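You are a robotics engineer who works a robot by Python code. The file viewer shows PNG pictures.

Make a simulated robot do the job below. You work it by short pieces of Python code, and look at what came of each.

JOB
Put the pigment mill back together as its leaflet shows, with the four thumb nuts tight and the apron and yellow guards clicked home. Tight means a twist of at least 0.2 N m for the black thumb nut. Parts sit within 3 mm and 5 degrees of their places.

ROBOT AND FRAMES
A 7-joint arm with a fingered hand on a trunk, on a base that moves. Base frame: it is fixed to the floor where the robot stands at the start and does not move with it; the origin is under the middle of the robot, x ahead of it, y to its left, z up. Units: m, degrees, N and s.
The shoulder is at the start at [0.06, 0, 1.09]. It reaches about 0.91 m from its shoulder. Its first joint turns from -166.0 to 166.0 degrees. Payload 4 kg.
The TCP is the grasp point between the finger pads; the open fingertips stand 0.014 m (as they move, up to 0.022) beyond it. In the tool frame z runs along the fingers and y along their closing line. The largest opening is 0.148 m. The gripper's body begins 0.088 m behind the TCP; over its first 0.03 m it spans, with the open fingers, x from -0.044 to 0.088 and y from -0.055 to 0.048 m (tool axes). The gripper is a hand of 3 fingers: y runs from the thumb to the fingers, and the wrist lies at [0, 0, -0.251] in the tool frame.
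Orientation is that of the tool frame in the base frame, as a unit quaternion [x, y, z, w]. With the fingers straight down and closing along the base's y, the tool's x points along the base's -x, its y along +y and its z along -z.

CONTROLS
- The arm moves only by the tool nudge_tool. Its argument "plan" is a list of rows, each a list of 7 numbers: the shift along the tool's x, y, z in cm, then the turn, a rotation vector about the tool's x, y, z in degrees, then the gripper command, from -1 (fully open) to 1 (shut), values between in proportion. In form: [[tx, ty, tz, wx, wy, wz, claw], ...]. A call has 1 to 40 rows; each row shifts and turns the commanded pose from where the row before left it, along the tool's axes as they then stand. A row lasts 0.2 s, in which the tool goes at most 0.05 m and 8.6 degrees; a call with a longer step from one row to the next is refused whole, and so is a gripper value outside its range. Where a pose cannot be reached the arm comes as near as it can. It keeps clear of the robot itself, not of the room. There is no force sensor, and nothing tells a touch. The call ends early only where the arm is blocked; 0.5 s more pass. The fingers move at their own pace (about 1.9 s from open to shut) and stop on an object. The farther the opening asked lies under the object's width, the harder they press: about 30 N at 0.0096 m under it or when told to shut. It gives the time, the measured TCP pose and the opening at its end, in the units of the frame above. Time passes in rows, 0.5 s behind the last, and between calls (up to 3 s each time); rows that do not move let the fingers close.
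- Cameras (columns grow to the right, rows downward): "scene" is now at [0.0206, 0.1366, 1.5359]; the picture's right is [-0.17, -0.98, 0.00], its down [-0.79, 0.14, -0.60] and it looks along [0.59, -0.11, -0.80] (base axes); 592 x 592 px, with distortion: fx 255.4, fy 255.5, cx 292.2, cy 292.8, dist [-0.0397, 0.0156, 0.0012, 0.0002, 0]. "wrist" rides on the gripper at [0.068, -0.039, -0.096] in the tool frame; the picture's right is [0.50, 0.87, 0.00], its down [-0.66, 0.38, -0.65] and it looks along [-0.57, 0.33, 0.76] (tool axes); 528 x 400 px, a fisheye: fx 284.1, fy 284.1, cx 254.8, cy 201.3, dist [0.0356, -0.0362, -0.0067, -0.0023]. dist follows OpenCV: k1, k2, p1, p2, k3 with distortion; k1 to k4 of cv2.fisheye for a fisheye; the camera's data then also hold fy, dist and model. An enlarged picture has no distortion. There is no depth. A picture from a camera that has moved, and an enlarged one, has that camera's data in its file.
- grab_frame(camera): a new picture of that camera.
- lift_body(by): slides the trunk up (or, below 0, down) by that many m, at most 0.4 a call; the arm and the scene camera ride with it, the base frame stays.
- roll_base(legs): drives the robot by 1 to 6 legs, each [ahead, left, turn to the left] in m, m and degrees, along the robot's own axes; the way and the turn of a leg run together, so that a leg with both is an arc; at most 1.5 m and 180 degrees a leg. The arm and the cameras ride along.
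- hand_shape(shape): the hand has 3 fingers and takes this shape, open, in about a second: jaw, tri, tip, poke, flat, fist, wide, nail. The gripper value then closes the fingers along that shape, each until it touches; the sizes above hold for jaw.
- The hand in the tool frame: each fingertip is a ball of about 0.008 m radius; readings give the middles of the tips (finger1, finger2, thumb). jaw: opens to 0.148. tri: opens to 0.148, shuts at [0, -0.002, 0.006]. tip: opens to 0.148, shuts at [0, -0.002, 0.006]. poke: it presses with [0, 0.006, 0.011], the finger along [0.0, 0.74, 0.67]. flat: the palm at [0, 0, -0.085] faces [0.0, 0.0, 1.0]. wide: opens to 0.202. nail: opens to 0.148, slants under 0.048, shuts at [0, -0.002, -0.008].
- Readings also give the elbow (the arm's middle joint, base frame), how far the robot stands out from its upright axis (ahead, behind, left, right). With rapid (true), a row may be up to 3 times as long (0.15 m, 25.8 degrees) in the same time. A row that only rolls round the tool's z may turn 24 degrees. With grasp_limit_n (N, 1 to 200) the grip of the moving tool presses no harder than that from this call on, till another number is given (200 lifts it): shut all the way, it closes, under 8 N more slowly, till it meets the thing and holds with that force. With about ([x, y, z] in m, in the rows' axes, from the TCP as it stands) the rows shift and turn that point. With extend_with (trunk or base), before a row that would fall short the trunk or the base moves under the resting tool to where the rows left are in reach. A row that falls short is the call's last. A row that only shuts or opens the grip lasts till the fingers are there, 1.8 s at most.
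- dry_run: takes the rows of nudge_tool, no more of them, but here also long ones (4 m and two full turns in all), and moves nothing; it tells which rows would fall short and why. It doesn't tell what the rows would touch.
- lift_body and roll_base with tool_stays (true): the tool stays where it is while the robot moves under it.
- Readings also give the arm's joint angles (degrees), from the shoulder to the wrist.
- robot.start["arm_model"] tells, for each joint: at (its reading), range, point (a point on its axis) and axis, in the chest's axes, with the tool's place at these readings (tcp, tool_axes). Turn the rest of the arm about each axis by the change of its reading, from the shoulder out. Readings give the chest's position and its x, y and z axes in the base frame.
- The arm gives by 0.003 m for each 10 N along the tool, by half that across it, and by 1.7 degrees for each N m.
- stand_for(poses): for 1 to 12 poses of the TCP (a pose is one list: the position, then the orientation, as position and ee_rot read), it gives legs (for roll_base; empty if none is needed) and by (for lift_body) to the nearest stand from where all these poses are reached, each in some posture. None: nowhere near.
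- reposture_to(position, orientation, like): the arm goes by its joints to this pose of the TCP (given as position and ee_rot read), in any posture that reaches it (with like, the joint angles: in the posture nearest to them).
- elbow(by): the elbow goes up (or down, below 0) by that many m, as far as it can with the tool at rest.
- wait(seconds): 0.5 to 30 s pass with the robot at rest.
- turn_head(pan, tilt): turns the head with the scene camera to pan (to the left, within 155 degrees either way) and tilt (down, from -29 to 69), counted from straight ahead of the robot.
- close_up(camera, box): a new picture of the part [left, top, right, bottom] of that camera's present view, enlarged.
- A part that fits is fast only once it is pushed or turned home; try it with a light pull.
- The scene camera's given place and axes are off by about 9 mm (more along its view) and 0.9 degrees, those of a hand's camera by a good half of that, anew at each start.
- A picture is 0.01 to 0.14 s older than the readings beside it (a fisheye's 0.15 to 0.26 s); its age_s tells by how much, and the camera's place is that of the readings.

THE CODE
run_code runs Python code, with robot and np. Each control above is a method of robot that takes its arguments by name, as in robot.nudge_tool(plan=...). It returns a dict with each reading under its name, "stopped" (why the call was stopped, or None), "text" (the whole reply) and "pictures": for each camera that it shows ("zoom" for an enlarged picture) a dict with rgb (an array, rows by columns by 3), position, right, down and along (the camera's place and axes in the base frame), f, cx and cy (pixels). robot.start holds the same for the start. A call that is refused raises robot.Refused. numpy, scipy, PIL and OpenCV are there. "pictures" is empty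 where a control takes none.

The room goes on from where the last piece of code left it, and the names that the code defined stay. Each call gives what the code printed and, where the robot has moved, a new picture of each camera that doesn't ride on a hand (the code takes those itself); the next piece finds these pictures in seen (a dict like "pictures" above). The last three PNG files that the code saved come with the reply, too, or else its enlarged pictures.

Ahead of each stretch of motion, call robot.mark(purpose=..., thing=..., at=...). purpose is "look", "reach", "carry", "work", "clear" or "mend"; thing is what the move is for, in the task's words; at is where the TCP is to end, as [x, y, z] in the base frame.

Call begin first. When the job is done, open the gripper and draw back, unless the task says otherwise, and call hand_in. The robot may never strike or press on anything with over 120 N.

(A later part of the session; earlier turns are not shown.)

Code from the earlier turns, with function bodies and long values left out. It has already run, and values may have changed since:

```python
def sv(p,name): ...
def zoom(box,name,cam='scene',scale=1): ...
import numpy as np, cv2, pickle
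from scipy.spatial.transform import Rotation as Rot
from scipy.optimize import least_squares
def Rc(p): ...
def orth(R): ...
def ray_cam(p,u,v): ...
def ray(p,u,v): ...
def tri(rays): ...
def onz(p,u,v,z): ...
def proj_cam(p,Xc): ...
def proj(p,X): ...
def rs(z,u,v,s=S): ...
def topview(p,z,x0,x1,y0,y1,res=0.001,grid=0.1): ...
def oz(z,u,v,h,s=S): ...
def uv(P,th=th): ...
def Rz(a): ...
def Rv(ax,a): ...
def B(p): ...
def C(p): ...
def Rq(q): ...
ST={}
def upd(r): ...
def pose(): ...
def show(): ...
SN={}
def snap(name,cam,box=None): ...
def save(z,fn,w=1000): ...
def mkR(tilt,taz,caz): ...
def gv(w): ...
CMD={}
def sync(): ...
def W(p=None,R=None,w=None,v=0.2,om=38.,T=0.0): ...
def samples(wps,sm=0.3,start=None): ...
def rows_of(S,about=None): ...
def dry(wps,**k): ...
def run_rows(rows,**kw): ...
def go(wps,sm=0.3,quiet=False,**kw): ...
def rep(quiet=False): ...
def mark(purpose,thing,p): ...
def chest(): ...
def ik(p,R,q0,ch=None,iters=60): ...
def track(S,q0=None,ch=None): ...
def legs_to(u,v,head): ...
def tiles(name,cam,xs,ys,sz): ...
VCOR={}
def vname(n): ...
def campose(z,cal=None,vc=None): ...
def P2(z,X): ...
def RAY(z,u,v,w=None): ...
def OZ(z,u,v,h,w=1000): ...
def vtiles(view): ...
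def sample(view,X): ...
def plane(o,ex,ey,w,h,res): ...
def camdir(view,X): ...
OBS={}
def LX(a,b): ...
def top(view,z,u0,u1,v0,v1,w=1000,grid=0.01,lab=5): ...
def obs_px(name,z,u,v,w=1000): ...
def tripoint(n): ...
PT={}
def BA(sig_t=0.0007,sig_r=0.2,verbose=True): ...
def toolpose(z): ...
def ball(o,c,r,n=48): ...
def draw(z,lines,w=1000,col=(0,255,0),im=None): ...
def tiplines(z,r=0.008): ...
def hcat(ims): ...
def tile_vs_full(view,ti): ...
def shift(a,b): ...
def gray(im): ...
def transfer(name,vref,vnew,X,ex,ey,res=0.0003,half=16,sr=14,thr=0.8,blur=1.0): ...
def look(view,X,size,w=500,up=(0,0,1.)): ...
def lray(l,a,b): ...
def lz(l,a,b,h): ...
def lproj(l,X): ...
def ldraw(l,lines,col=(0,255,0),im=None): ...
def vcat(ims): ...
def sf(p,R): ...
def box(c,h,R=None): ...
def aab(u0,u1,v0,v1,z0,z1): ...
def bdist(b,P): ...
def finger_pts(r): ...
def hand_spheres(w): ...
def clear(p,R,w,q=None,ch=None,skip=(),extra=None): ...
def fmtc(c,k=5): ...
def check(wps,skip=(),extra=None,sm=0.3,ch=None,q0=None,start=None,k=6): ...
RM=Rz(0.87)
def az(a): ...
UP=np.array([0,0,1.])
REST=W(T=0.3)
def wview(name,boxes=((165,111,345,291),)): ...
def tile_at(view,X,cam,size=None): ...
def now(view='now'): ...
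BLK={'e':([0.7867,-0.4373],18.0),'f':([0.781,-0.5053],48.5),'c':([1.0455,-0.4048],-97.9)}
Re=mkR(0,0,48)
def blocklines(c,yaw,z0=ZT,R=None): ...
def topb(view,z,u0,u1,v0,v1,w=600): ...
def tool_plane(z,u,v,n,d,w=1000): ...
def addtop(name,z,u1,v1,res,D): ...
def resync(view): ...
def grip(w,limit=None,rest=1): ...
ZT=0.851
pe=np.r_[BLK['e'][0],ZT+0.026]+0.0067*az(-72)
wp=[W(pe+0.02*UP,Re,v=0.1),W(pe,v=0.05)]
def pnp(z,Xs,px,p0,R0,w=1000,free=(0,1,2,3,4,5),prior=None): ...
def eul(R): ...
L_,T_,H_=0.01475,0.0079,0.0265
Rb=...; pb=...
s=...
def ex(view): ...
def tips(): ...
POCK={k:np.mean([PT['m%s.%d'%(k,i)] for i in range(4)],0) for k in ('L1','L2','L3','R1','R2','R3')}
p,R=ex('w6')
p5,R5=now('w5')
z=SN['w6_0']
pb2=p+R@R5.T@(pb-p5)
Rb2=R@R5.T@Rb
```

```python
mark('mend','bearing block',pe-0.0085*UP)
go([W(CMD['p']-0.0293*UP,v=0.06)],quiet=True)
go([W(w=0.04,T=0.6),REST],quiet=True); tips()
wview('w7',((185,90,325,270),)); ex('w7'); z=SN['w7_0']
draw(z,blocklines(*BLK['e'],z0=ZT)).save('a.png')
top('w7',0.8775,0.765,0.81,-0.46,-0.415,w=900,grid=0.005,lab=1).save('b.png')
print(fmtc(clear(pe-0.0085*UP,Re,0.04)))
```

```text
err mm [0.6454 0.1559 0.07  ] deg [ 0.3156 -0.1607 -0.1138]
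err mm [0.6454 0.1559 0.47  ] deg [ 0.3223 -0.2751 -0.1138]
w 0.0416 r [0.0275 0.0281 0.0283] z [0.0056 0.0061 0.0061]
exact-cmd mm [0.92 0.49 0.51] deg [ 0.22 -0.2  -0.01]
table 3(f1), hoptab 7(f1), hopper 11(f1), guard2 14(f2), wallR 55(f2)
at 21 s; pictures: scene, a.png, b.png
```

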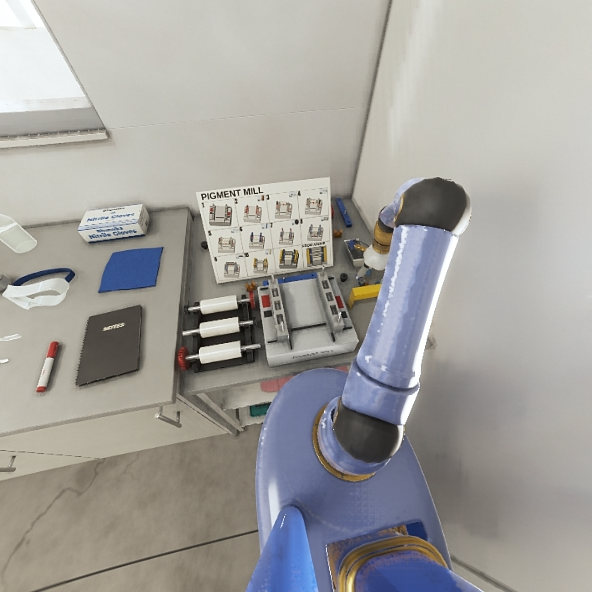

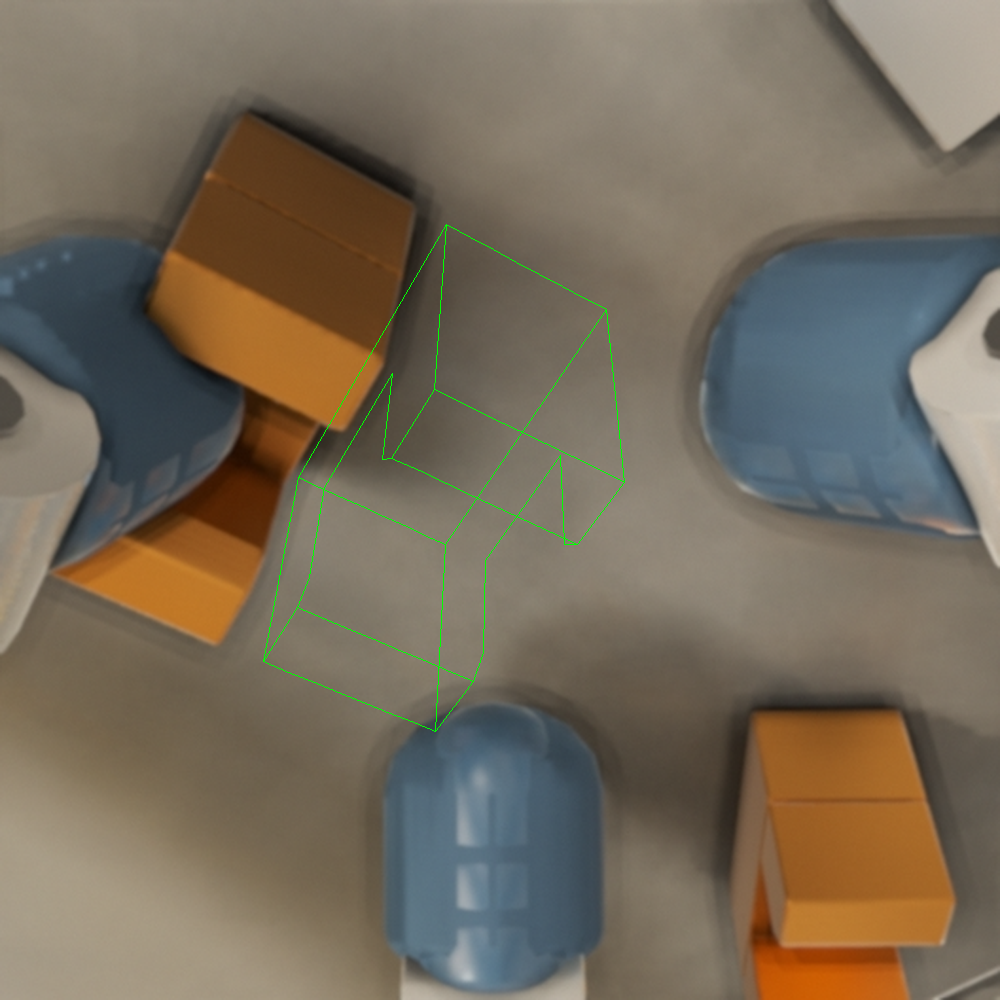

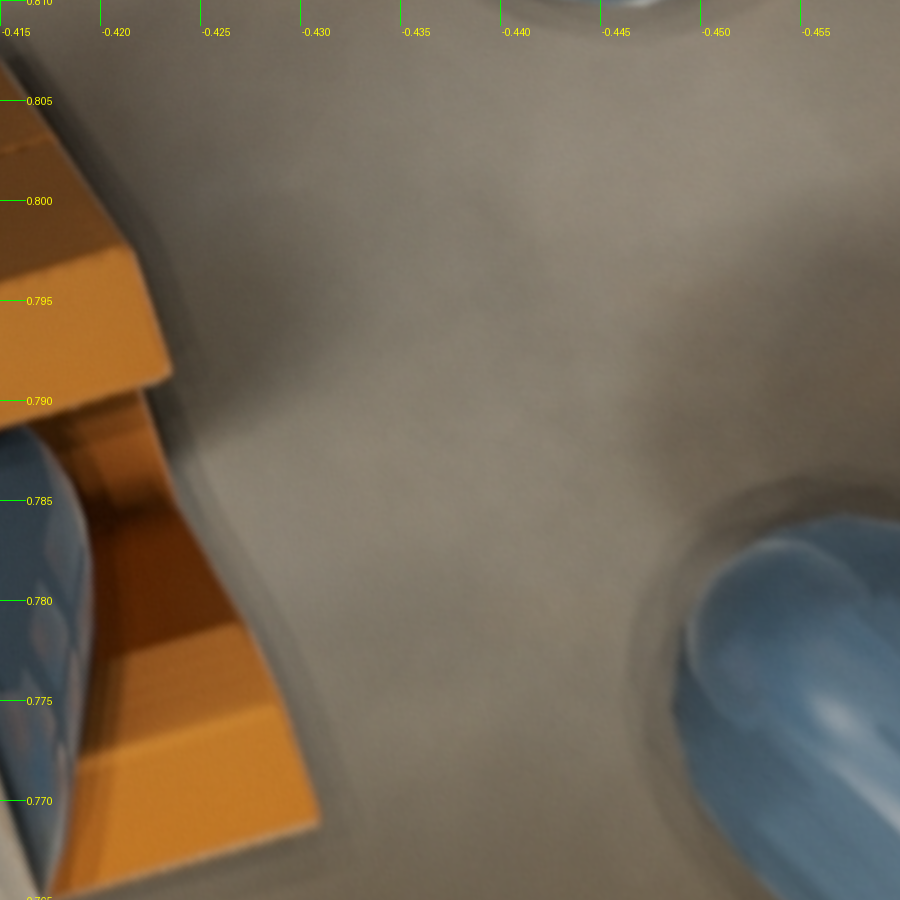

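```python
go([W(w=0.012,T=0.6)],quiet=True,grasp_limit_n=6); tips()
# studs
for v in ('s3','w1','s4'): pass
LS={(k,v):look(v,np.r_[c,0.985],0.07,w=450) for k,c in dict(R1=(0.768,-0.2635),L3=(0.606,-0.1158)).items() for v in ('s0','s3','w1','w0')}
vcat([hcat([LS[k,v]['im'] for v in ('s0','s3','w1','w0')]) for k in ('R1','L3')]).save('c.png')
mark('carry','bearing block',POCK['R1']+0.014*UP)
Rt=Rv(az(0.87),9)@mkR(0,0,29.5); pt=POCK['R1']+np.array([0,-0.008,0.026+0.02])
blk=np.array([[0,-0.008,0.018,0.01],[0.008,-0.008,0.018,0.01],[-0.008,-0.008,0.018,0.01]])
wp=[W(CMD['p']+0.11*UP,v=0.15),W(np.r_[0.76,-0.35,1.045],Rv(az(0.87),5)@mkR(0,0,38),v=0.15),W(pt+0.04*UP,Rt,v=0.15),W(pt,v=0.08),REST]
check(wp,extra=blk,skip=('table',))
go(wp); wview('w8',((185,90,325,270),)); ex('w8'); save(SN['w8_0'],'a.png')
snap('s8','scene'); z=tile_at('s8',CMD['p'],'scene',60); save(z,'b.png')
```

```text
err mm [ 0.7434  0.1359 -0.03  ] deg [ 0.2012 -0.1675 -0.1138]
w 0.0357 r [0.0177 0.0189 0.0232] z [0.004  0.0017 0.0042]
16 rows; ik err 0.0 mm q end [ 19.  14.   7. 111.   9.  57.  74.] | studsR1 13(f1@15), guard2 17(f2@0), hopper 17(f1@0), railR 19(held@15), hoptab 22(f1@0), mill 55(held@15)
err mm [-0.4422  0.6533 -0.7228] deg [ 0.0106 -0.0403 -0.0626]
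t 45.3 stopped None p [ 0.7324 -0.2712  1.0033] z [-0.0015  0.1566 -0.9877] y [-0.0099 -0.9876 -0.1566] w 0.0354 jaw
  q [17.1, 13.7, 5.0, 111.6, 9.1, 57.2, 73.0] elbow [ 0.4539 -0.2539  1.407 ] tips [[0.0151, 0.0092, 0.004], [-0.0166, 0.009, 0.0017], [-0.0004, -0.0232, 0.0042]]
exact-cmd mm [ 0.47  1.59 -0.46] deg [ 0.04 -0.02 -0.04]
at 47 s; pictures: scene, c.png, a.png, b.png
```

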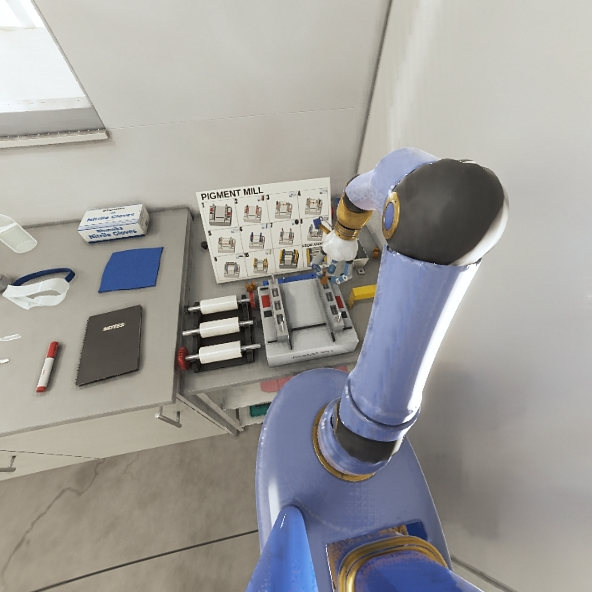

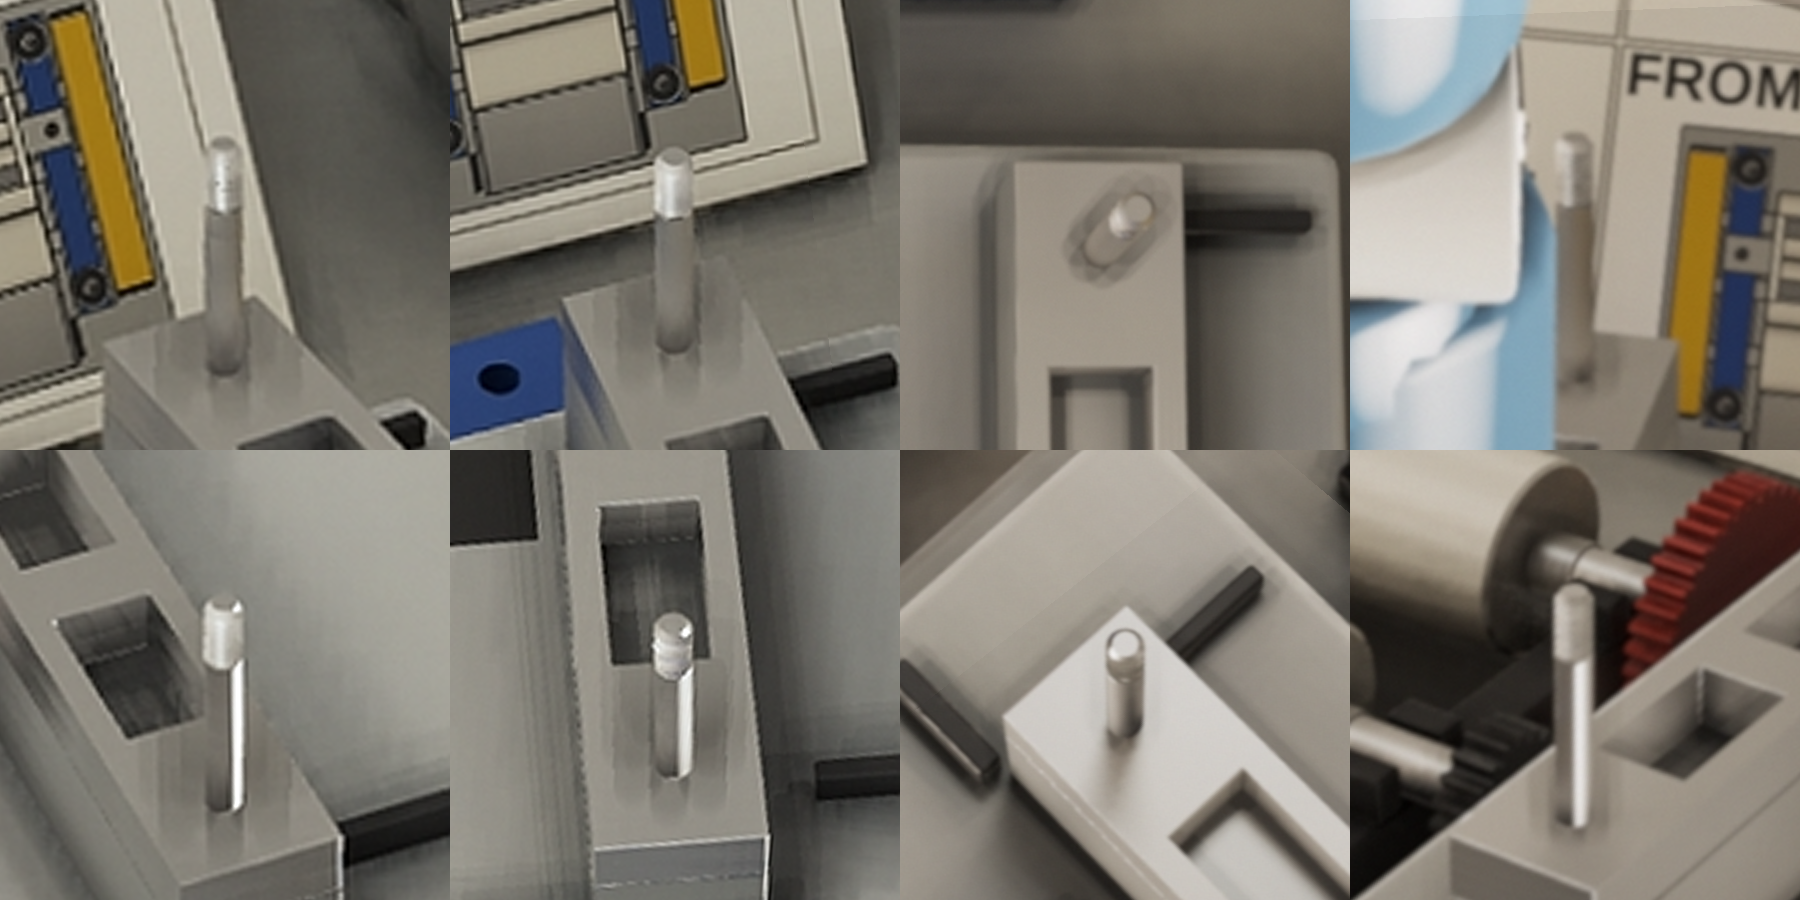

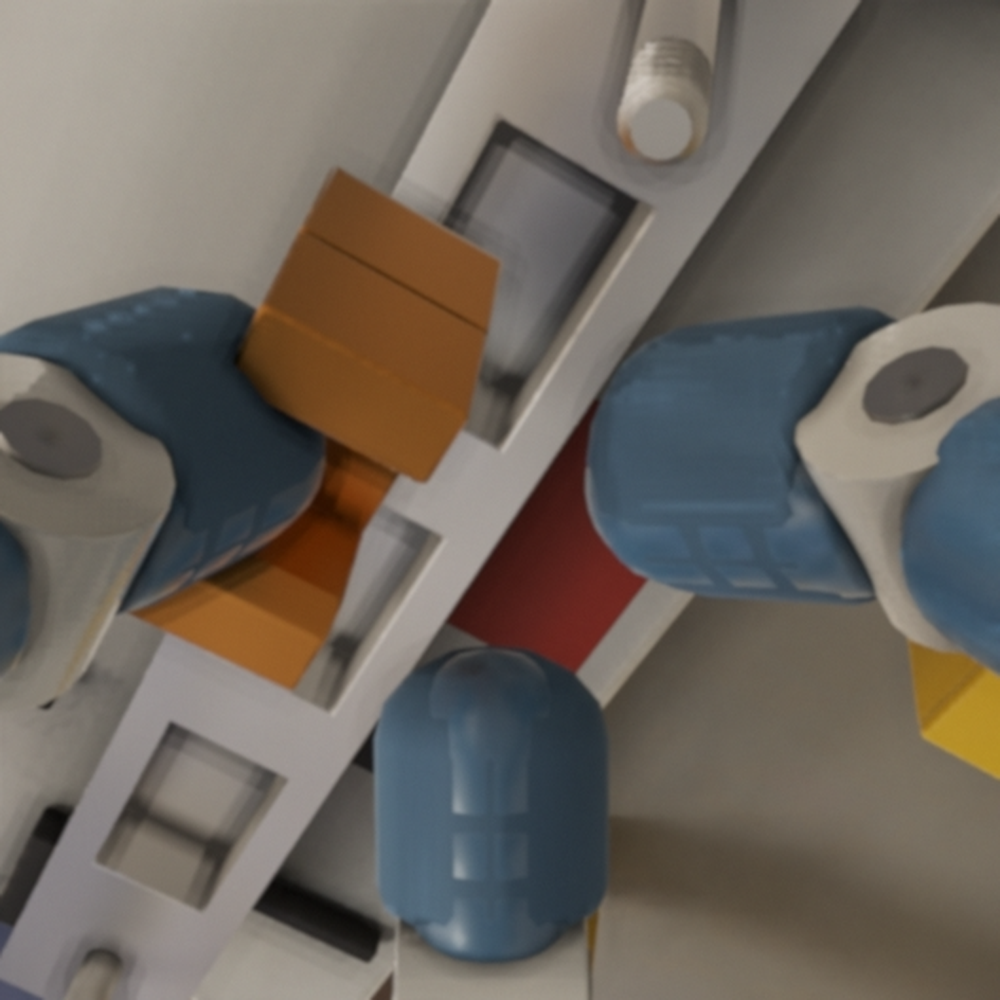

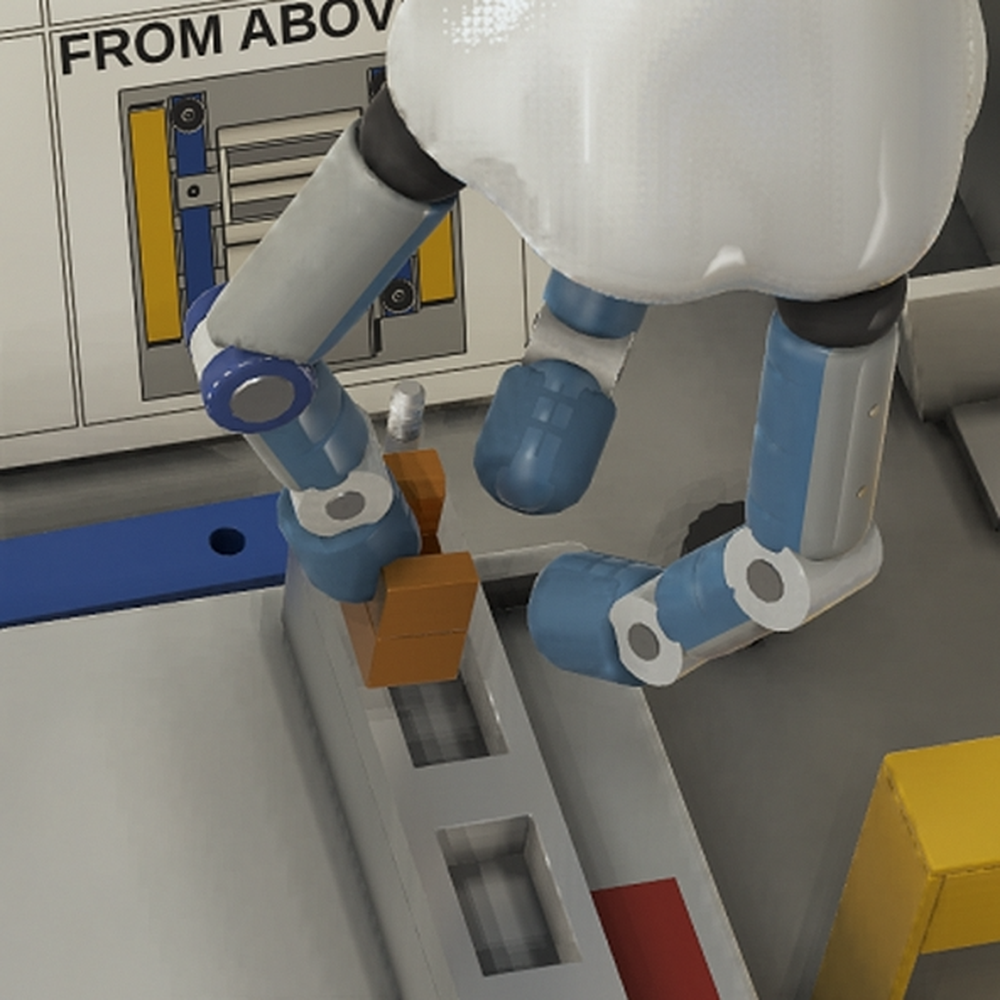

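```python
zw=SN['w8_0']; zs=z
for n,c in {'mR1.0':(501,119),'mR1.1':(656,208),'mR1.3':(499,450),'mR2.1':(443,538),'mR2.3':(333,715),'mR3.0':(171,721),'mR3.1':(288,779),'mR3.2':(95,861),'mR3.3':(202,911)}.items(): obs_px(n,zw,*c)
for n,c in {'mR1.2':(414,768),'mR1.3':(508,754),'mR2.0':(435,829),'mR2.1':(531,814),'mR2.2':(483,977),'mR2.3':(581,963)}.items(): obs_px(n,zs,*c)
for n,k,D in (('studR1','R1',dict(s0=(223,146),s3=(224,159),w1=(237,210),w0=(224,139))),('studL3','L3',dict(s0=(223,153),s3=(224,175),w1=(225,192),w0=(224,143)))):
    for v,c in D.items(): OBS.setdefault(n,{})[v]=camdir(v,sum(lray(LS[k,v],*c)))
obs_px('studR1',zw,661,129); obs_px('studR1',zs,406,389)
BA(0.0001,0.01); print(PT['studR1'],PT['studL3'])
for k in POCK: POCK[k]=np.mean([PT['m%s.%d'%(k,i)] for i in range(4)],0); print(k,POCK[k],np.linalg.norm(PT['m%s.0'%k]-PT['m%s.1'%k]).round(4),np.linalg.norm(PT['m%s.0'%k]-PT['m%s.2'%k]).round(4))
Xs=[(L_,T_,0),(L_,-T_,0),(L_,T_,.012),(L_,-T_,.012),(L_,T_,H_),(L_,-T_,H_),(.0082,-T_,H_),(-L_,-T_,H_),(-.0082,-T_,H_),(-L_,T_,0),(-L_,-T_,0),(-L_,T_,H_),(-L_,-T_,H_),(-.0082,-T_,H_),(L_,-T_,H_)]
px=[(338,169),(500,261),(307,231),(487,329),(266,305),(467,413),(428,479),(293,687),(331,630),(367,687),(457,679),(384,590),(475,583),(470,553),(436,450)]
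pb,Rb=pnp([zw]*9+[zs]*6,Xs,px,POCK['R1']+0.02*UP,Rz(0)); print(pb,eul(Rb),pb-POCK['R1'])
def pocklines(keys=None):
    return [POCK[k]+np.array([(1,1,0),(1,-1,0),(-1,-1,0),(-1,1,0),(1,1,0)])*np.array([0.0156,0.0085,0])@RM.T for k in (keys or POCK)]
hcat([draw(zw,blocklines(pb,0,R=Rb)+pocklines()),draw(zs,blocklines(pb,0,R=Rb)+pocklines())]).save('a.png')
```

```text
wrist [ 1.8  -0.69  7.73  0.4  -0.6   0.36] +- [0.18 0.31 0.25 0.02 0.02 0.02]
scene [  7.08  -2.21 -20.56  -0.92  -0.42   0.15] +- [0.34 0.42 0.29 0.03 0.02 0.02]
s0 131 rms 0.18 max 0.7 [-0.08  0.23  0.02  0.02 -0.    0.02]
s2 133 rms 0.15 max 0.6 [ 0.05 -0.08 -0.03 -0.01 -0.   -0.  ]
s3 135 rms 0.15 max 0.8 [ 0.01 -0.05 -0.03 -0.01  0.   -0.  ]
s4 135 rms 0.32 max 2.8 [ 0.03 -0.07  0.01 -0.   -0.   -0.01]
s8 7 rms 0.41 max 0.9 [ 0.03 -0.02  0.03 -0.   -0.   -0.  ]
w0 93 rms 0.25 max 1.0 [ 0.02 -0.02  0.   -0.   -0.01 -0.01]
w1 130 rms 0.34 max 1.3 [-0.13 -0.05  0.84 -0.09 -0.05  0.53]
w2 73 rms 0.3 max 1.4 [-6.61  1.45  1.5  -0.07  0.02 -0.17]
w3 67 rms 0.27 max 1.0 [ 0.13  0.08 -0.01 -0.01 -0.01  0.  ]
w4 11 rms 1.05 max 3.1 [ 0.1   0.52 -0.15  0.01 -0.    0.  ]
w8 10 rms 1.36 max 2.8 [-0.28 -0.6   0.15 -0.    0.    0.01]
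[ 0.7691 -0.263   0.9983] [ 0.607  -0.1147  0.9987]
L1 [ 0.7322 -0.1133  0.9566] 0.0168 0.0313
L2 [ 0.6871 -0.1138  0.9565] 0.0167 0.0311
L3 [ 0.6419 -0.1144  0.9566] 0.0169 0.0314
R1 [ 0.7339 -0.2635  0.9564] 0.017 0.0314
R2 [ 0.6888 -0.2642  0.9563] 0.0171 0.0311
R3 [ 0.6436 -0.2647  0.9564] 0.017 0.0312
pnp res mm [0.24 0.44 0.62 0.35 0.09 0.29 0.43 0.14 0.41 0.7  0.46 0.3  0.61 0.48 0.24]
[ 0.7328 -0.2522  0.9803] [ 2.61  0.56 -0.48] [-0.0011  0.0113  0.0239]
at 47 s; pictures: a.png
```

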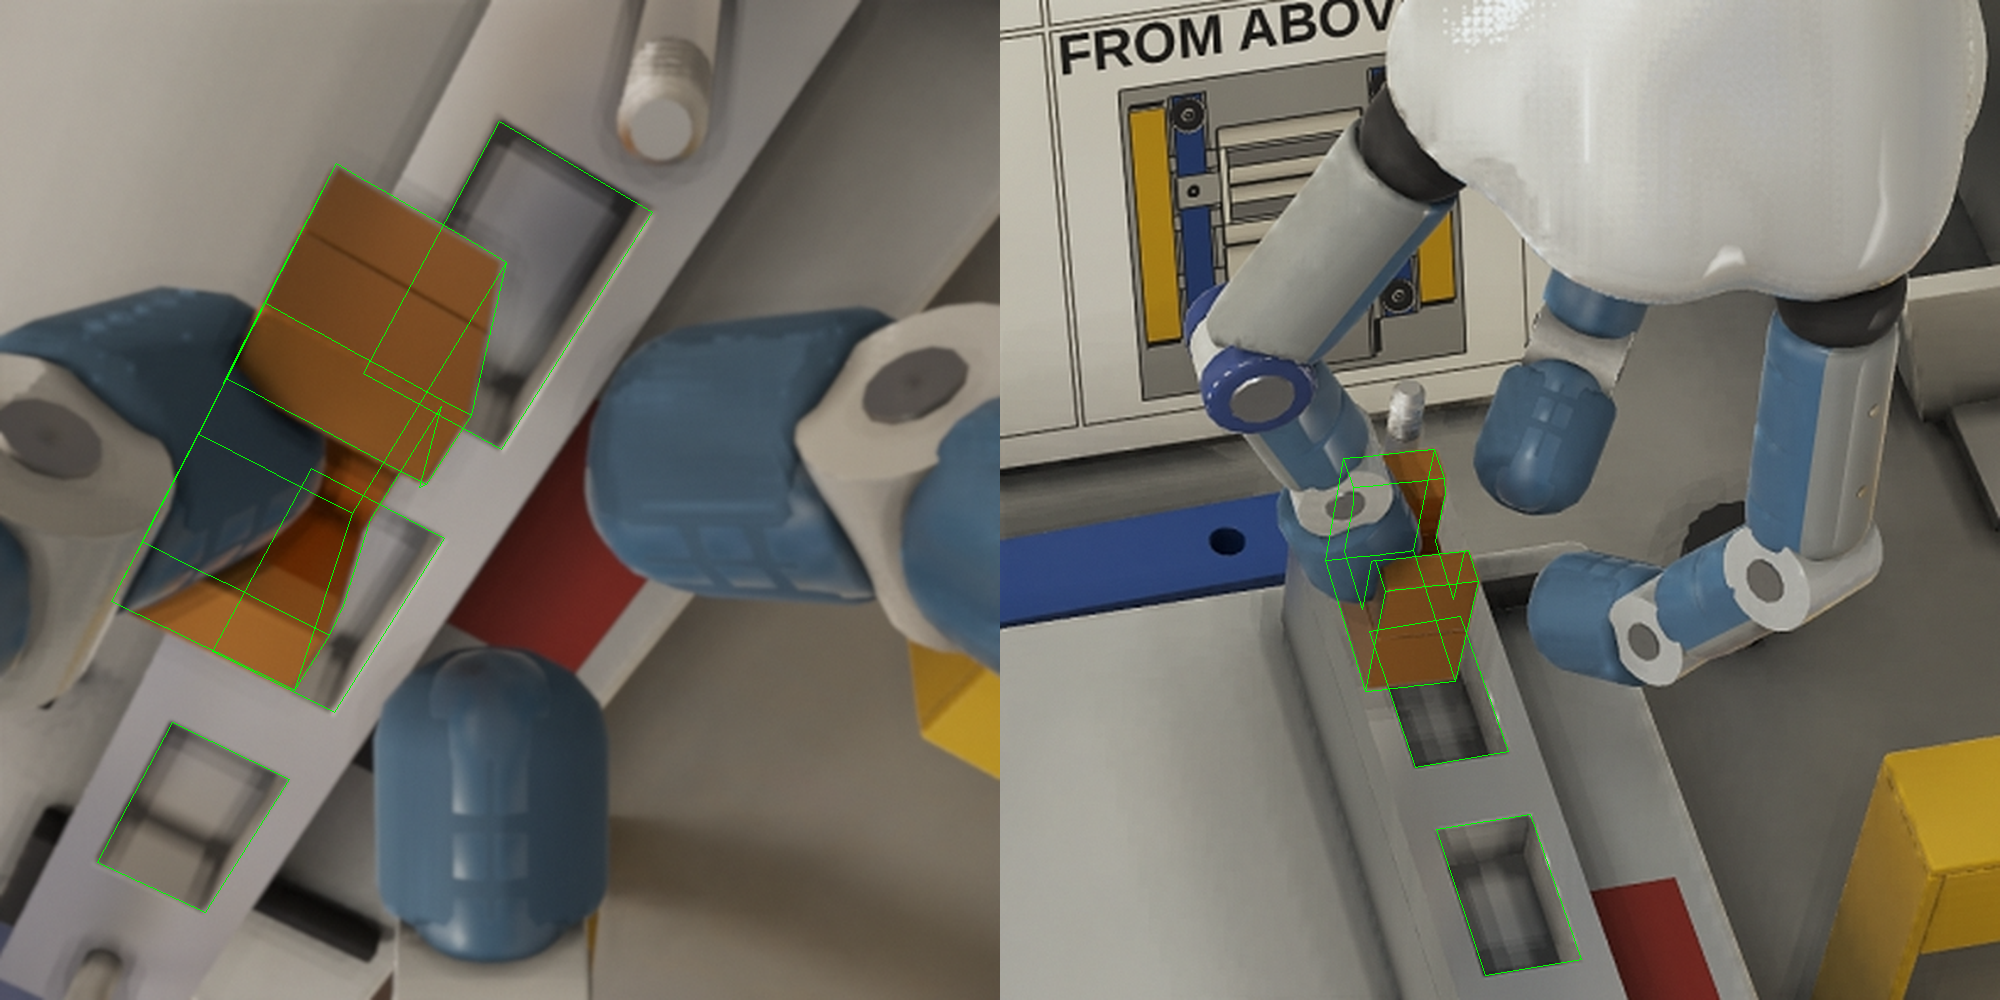

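```python
BA(0.0007,0.05); print(PT['studR1'],PT['studL3'],PT['e.0'],PT['ht.0'])
for k in POCK: POCK[k]=np.mean([PT['m%s.%d'%(k,i)] for i in range(4)],0); print(k,POCK[k])
rays=[RAY(a,*q,1000) for a,q in zip([zw]*9+[zs]*6,px)]; O=np.array([r[0] for r in rays]); D=np.array([r[1] for r in rays]); Xn=np.array(Xs)
def f(x):
    X=Xn*x[6:9]; e=x[:3]+X@Rot.from_rotvec(x[3:6]).as_matrix().T-O; return ((e-D*(e*D).sum(1)[:,None])*1e4*np.r_[[1]*9,[0.5]*6][:,None]).ravel()
s=least_squares(f,np.r_[pb,0,0,0,1,1,1],x_scale=0.001); print(s.x[:3]-POCK['R1'],np.degrees(s.x[3:6]),s.x[6:]*[2*L_,2*T_,H_],np.sqrt(np.mean(s.fun**2)))
pb=s.x[:3]; Rb=Rot.from_rotvec(s.x[3:6]).as_matrix()
print('mill yaw',np.degrees(np.arctan2(*(POCK['R1']+POCK['L1']-POCK['R3']-POCK['L3'])[[1,0]])),np.degrees(np.arctan2(*(POCK['L1']+POCK['L3']-POCK['R3']-POCK['R1'])[[1,0]]))-90)
for v in ('w4','w8'): print(v,toolpose(SN[v])[0]-now(v)[0])
```

```text
wrist [ 1.62 -0.46  7.75  0.38 -0.58  0.31] +- [0.61 0.99 0.94 0.04 0.05 0.08]
scene [  8.06  -2.55 -20.18  -0.92  -0.45   0.12] +- [0.9  0.99 1.18 0.05 0.05 0.08]
s0 131 rms 0.13 max 0.5 [-0.34  0.54  0.36  0.01  0.    0.  ]
s2 133 rms 0.13 max 0.6 [ 0.12 -0.18 -0.09 -0.01  0.    0.01]
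s3 135 rms 0.14 max 0.8 [-0.05 -0.09 -0.11 -0.   -0.    0.  ]
s4 135 rms 0.31 max 2.7 [ 0.13 -0.13 -0.01  0.01  0.01 -0.01]
s8 7 rms 0.31 max 0.7 [ 0.13 -0.13  0.02 -0.01 -0.01 -0.  ]
w0 93 rms 0.23 max 0.8 [ 0.16 -0.02 -0.36 -0.01  0.   -0.05]
w1 130 rms 0.31 max 1.2 [ 0.17 -0.69  0.86 -0.05 -0.07  0.54]
w2 73 rms 0.26 max 1.1 [-6.49  1.31  1.53 -0.05  0.   -0.17]
w3 67 rms 0.22 max 1.0 [ 0.29  0.08 -0.02 -0.   -0.01 -0.  ]
w4 11 rms 0.48 max 1.2 [ 0.15  1.05  0.48  0.   -0.01 -0.03]
w8 10 rms 0.82 max 2.2 [-0.55 -1.13 -0.29 -0.    0.02  0.07]
[ 0.7689 -0.2633  0.9987] [ 0.6069 -0.1152  0.9989] [ 0.799  -0.4258  0.8764] [ 0.8458 -0.4357  0.8544]
L1 [ 0.732  -0.1138  0.9569]
L2 [ 0.687  -0.1143  0.9568]
L3 [ 0.6418 -0.115   0.9569]
R1 [ 0.7338 -0.2639  0.9568]
R2 [ 0.6888 -0.2646  0.9567]
R3 [ 0.6436 -0.2651  0.9567]
[-0.0011  0.0112  0.0248] [ 2.9823  0.566  -0.2008] [0.0292 0.0154 0.0254] 1.4140083834018524
mill yaw 0.782325264660987 0.6915204514425426
w4 [0.0001 0.0011 0.0005]
w8 [-0.0005 -0.0011 -0.0003]
at 47 s; pictures: none, as the robot has not moved
```

```python
s=r'''
RM=Rz(0.75)
def aligned(pb,Rb,pt,Rt):
    Rd=Rt@Rb.T; return pt+Rd@(CMD['p']-pb),Rd@CMD['R']
def inhand(pb,Rb): return CMD['R'].T@(pb-CMD['p']),CMD['R'].T@Rb
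def held(H): return CMD['p']+CMD['R']@H[0],CMD['R']@H[1]
L_,T_,H_=0.0147,0.0078,0.0258
def blocklines(c,yaw,z0=None,R=None):
    R=Rz(yaw) if R is None else R; c=np.r_[c[:2],ZT] if len(c)==2 else np.array(c); L,T,H=L_,T_,H_
    prof=np.array([(-L,0),(L,0),(L,H),(0.0082,H),(0.0065,H-0.003),(0.0065,0.012),(-0.0065,0.012),(-0.0065,H-0.003),(-0.0082,H),(-L,H),(-L,0)])
    out=[c+np.c_[prof[:,0],np.full(len(prof),s*T),prof[:,1]]@R.T for s in(-1,1)]
    return out+[np.array([out[0][i],out[1][i]]) for i in (0,1,2,3,8,9)]
def pocklines(keys=None):
    return [POCK[k]+np.array([(1,1,0),(1,-1,0),(-1,-1,0),(-1,1,0),(1,1,0)])*np.array([0.0156,0.0085,0])@RM.T for k in (keys or POCK)]
def trust_cmd(view):
    """take the commanded tool pose as the place of a hand picture"""
    p,R=now(view); piv=C(SN[view]['st']['position']); D=CMD['R']@R.T
    VCOR[view]=np.r_[CMD['p']+TOFF-p,0,0,0]
TOFF=np.zeros(3)
NV=[8]
def views(X=None,wbox=(185,90,325,270),ssize=60,scene=True):
    NV[0]+=1; n=NV[0]; wview('w%d'%n,(wbox,)); ex('w%d'%n); trust_cmd('w%d'%n); zs=None
    if scene:
        snap('s%d'%n,'scene'); zs=tile_at('s%d'%n,CMD['p'] if X is None else X,'scene',ssize)
    return SN['w%d_0'%n],zs
'''
open('lib.py','a').write(s); exec(s); ZT=0.8502
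Hh=inhand(pb,Rb)
p,R=aligned(pb,Rb,POCK['R1']+0.003*UP,RM)
wp=[W(p+0.008*UP,R,v=0.04),W(p,v=0.03),REST]
check(wp,skip=('table',))
go(wp,quiet=True); tips()
zw,zs=views(); pb,Rb=held(Hh)
hcat([draw(zw,blocklines(pb,0,R=Rb)+pocklines()),draw(zs,blocklines(pb,0,R=Rb)+pocklines())]).save('a.png'); save(zw,'b.png')
```

```text
7 rows; ik err 0.0 mm q end [ 16.  15.   5. 113.   6.  53.  74.] | railR 12(th@6), studsR1 13(f1@0), mill 46(f2@6), guard2 60(f2@6), studsR3 80(f2@6), studsL1 115(th@6)
err mm [-0.2202  0.3545 -0.2913] deg [ 0.1652 -0.0313 -0.2629]
w 0.0354 r [0.0177 0.0189 0.0232] z [0.004  0.0017 0.0042]
exact-cmd mm [-1.04  0.58 -0.84] deg [ 0.32 -0.06 -0.33]
at 52 s; pictures: scene, a.png, b.png
```

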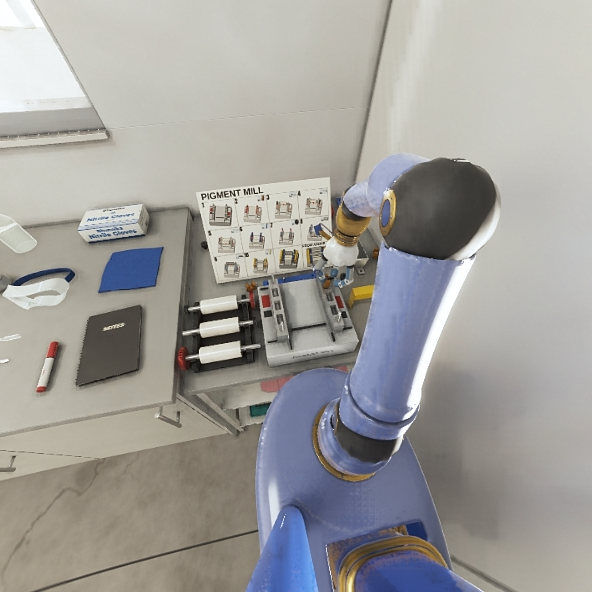

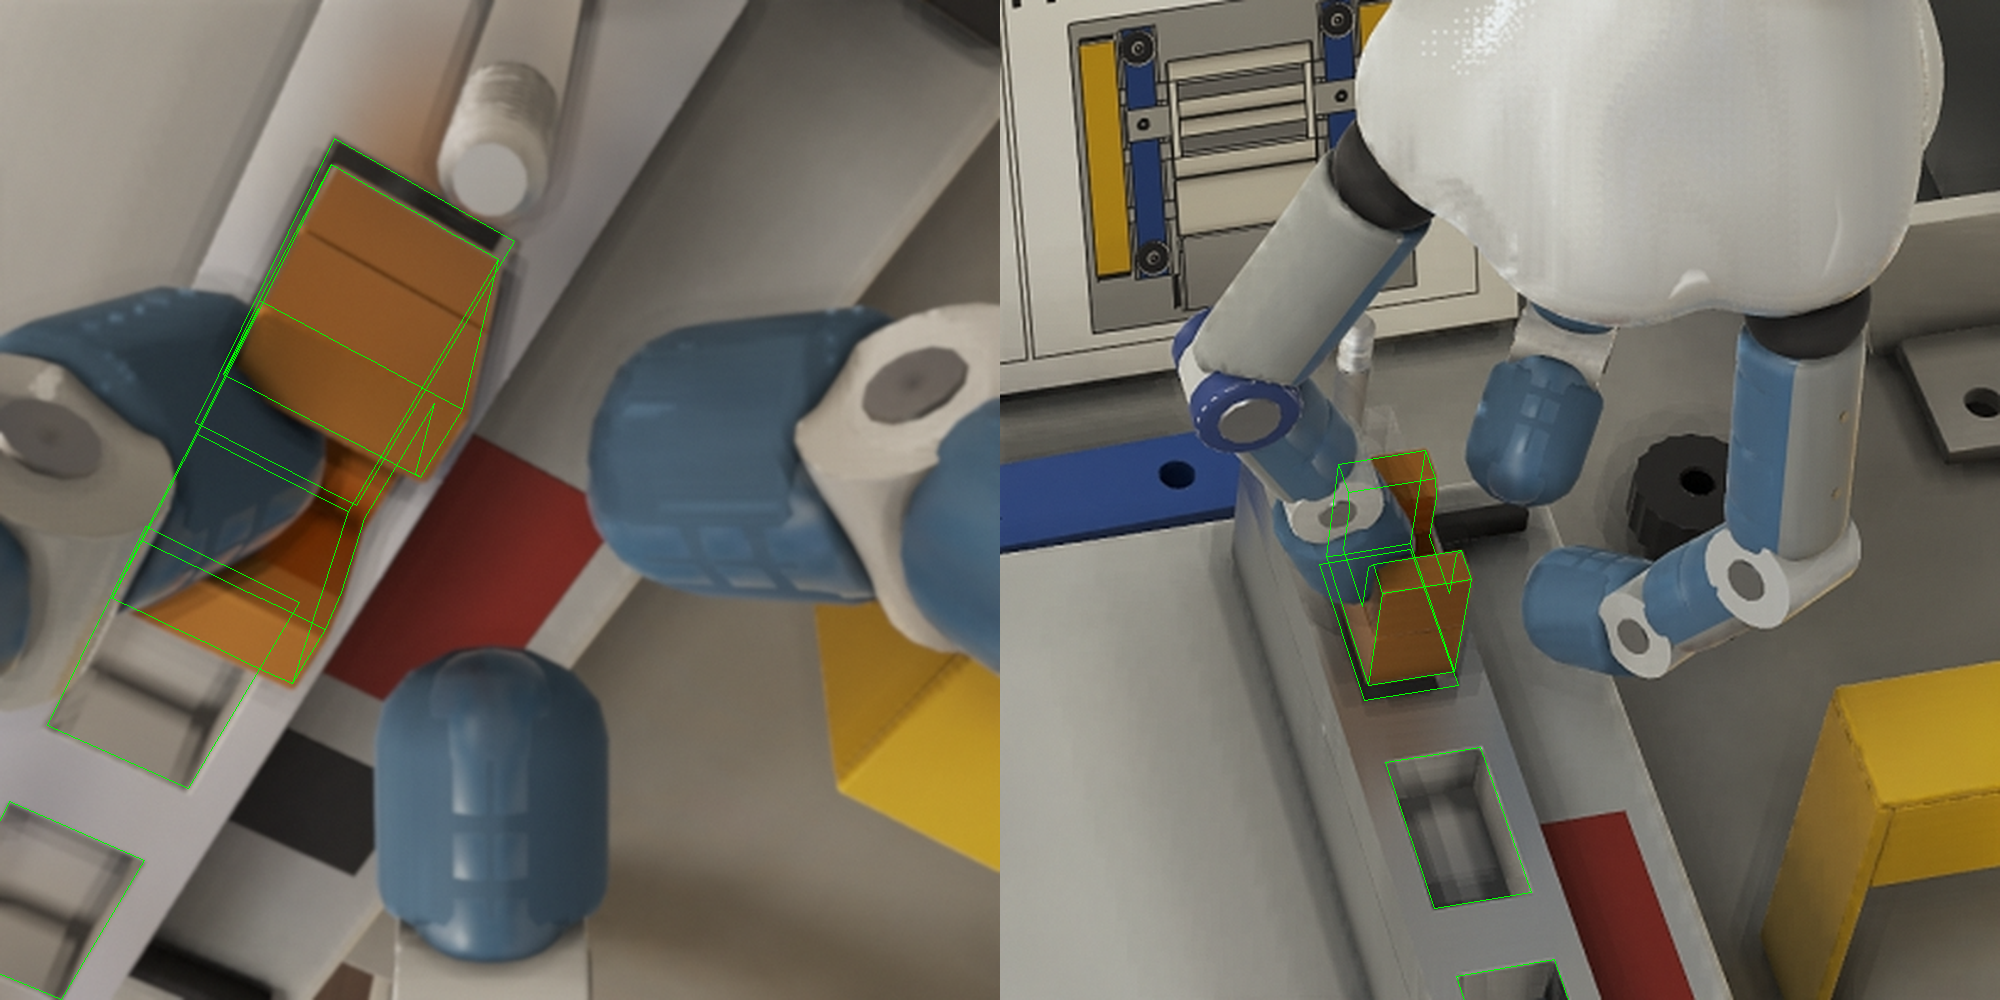

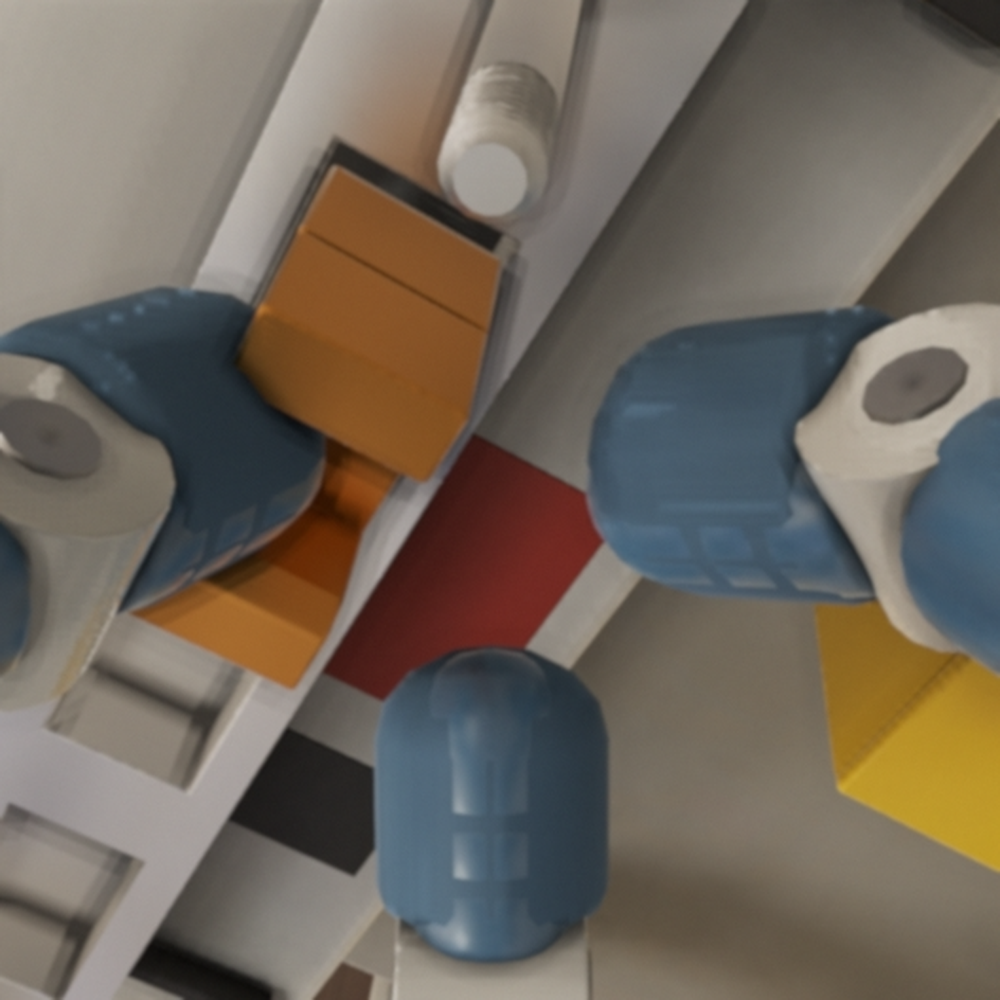

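```python
o,d=RAY(SN['w8_0'],503,381,1000); X=PT['mR1.3']; t=np.linalg.lstsq(np.c_[d,-UP],X-o,rcond=None)[0]; print('pocket depth',-t[1])
go([W(CMD['p']+np.array([0,0.0002,-0.0035]),v=0.02),W(CMD['p']+np.array([0,0.0002,-0.0145]),v=0.03),REST],quiet=True); tips()
zw,zs=views(); pb,Rb=held(Hh); print(pb-POCK['R1'])
hcat([draw(zw,blocklines(pb,0,R=Rb)+pocklines()),draw(zs,blocklines(pb,0,R=Rb)+pocklines())]).save('a.png')
```

```text
pocket depth 0.015035106760164353
err mm [-0.4327  1.1162 -0.0913] deg [ 0.2791 -0.0423 -0.2631]
w 0.0328 r [0.0145 0.0155 0.022 ] z [0.0017 0.0018 0.0041]
exact-cmd mm [-0.76  1.18  0.24] deg [ 0.22 -0.11 -0.23]
[ 0.      0.0002 -0.0115]
at 56 s; pictures: scene, a.png
```

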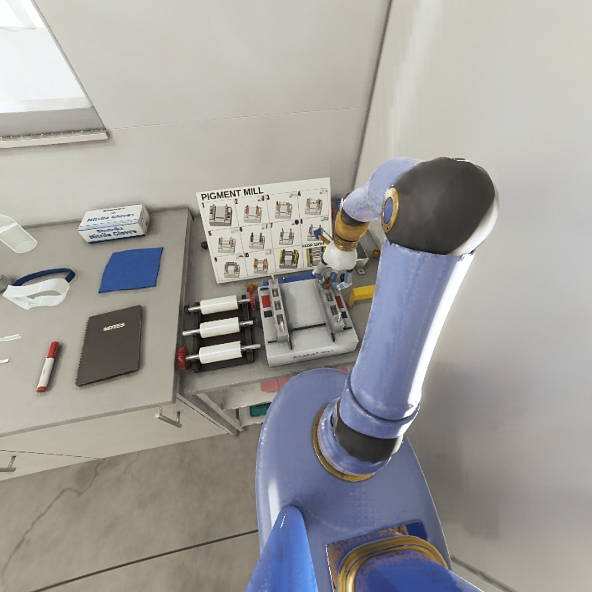

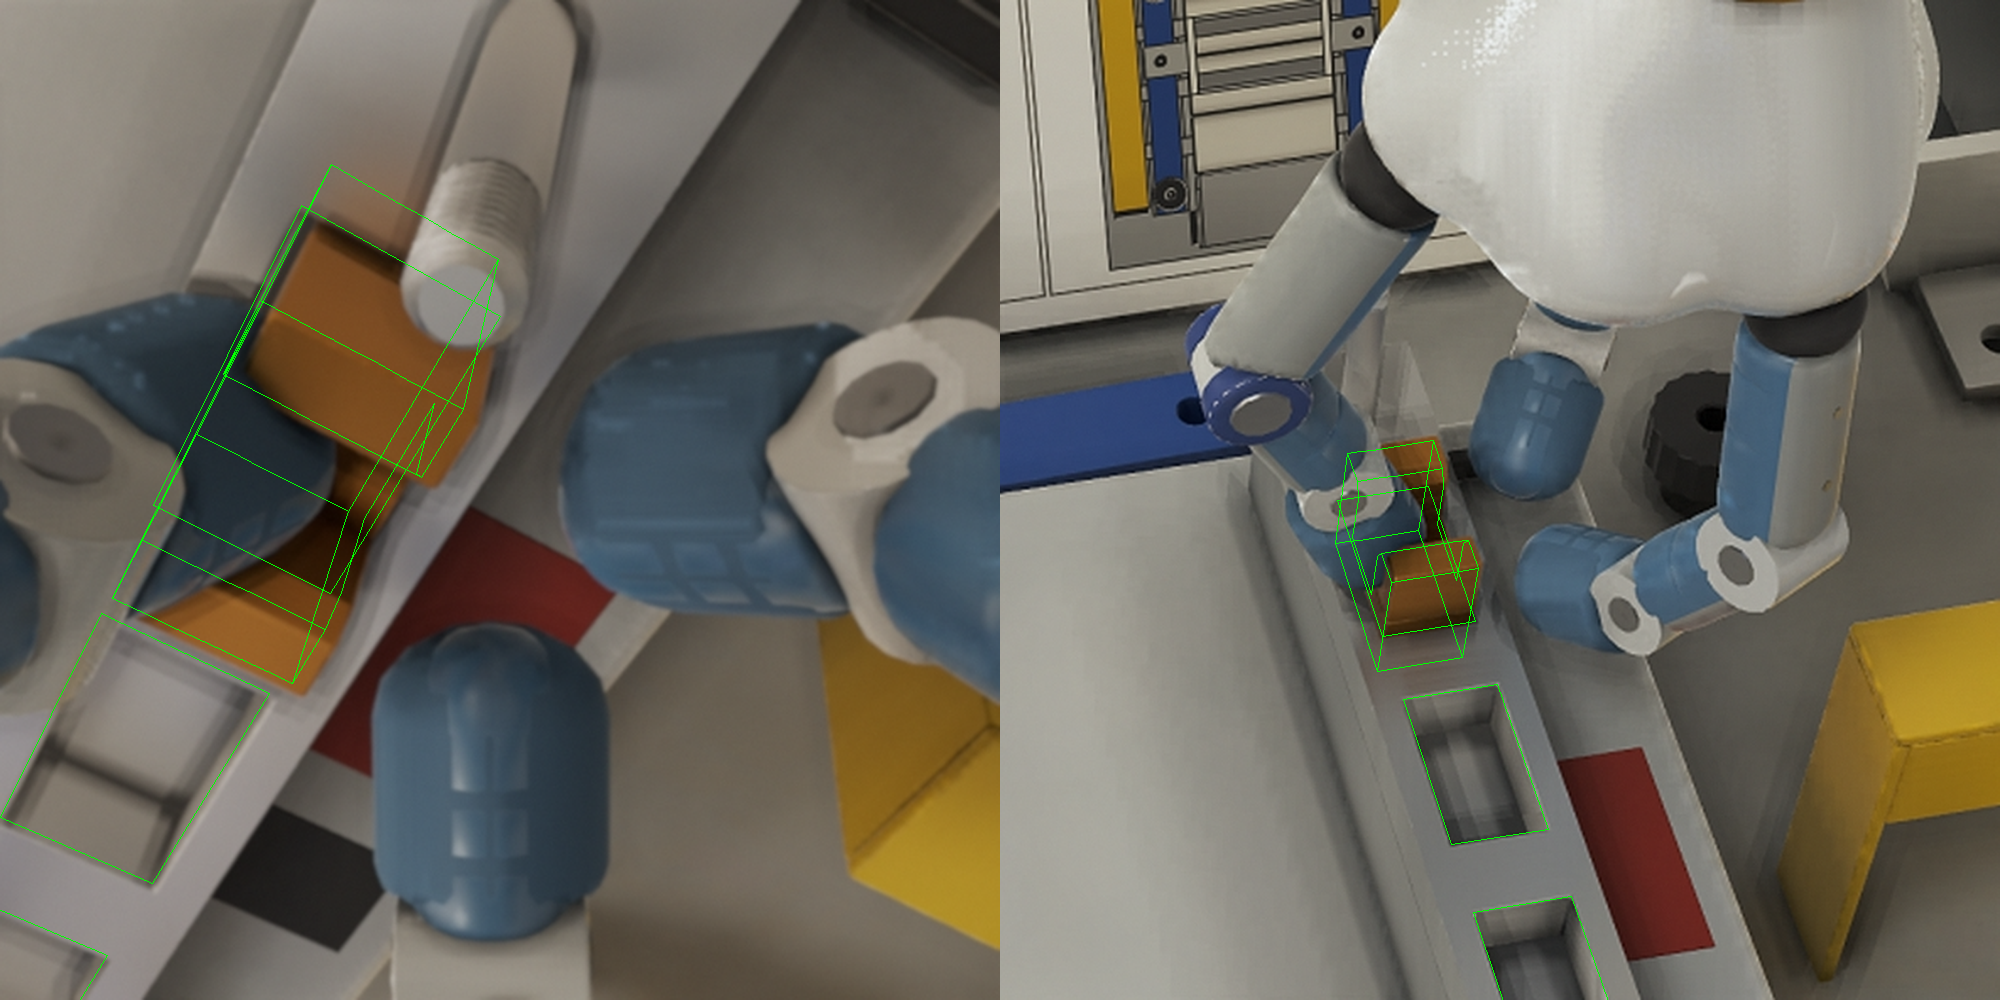

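```python
mark('clear','bearing block',CMD['p'])
grip(0.06,10)
zw,zs=views(); pb=POCK['R1']-0.014*UP
hcat([draw(zw,blocklines(pb,0.75)+pocklines()),draw(zs,blocklines(pb,0.75)+pocklines())]).save('a.png')
```

```text
t 57.4 width 0.0583 r [0.0373 0.0371 0.0388] z [0.0051 0.0056 0.006 ] None
exact-cmd mm [-0.86  0.65  0.25] deg [ 0.19 -0.12 -0.24]
at 57 s; pictures: scene, a.png
```

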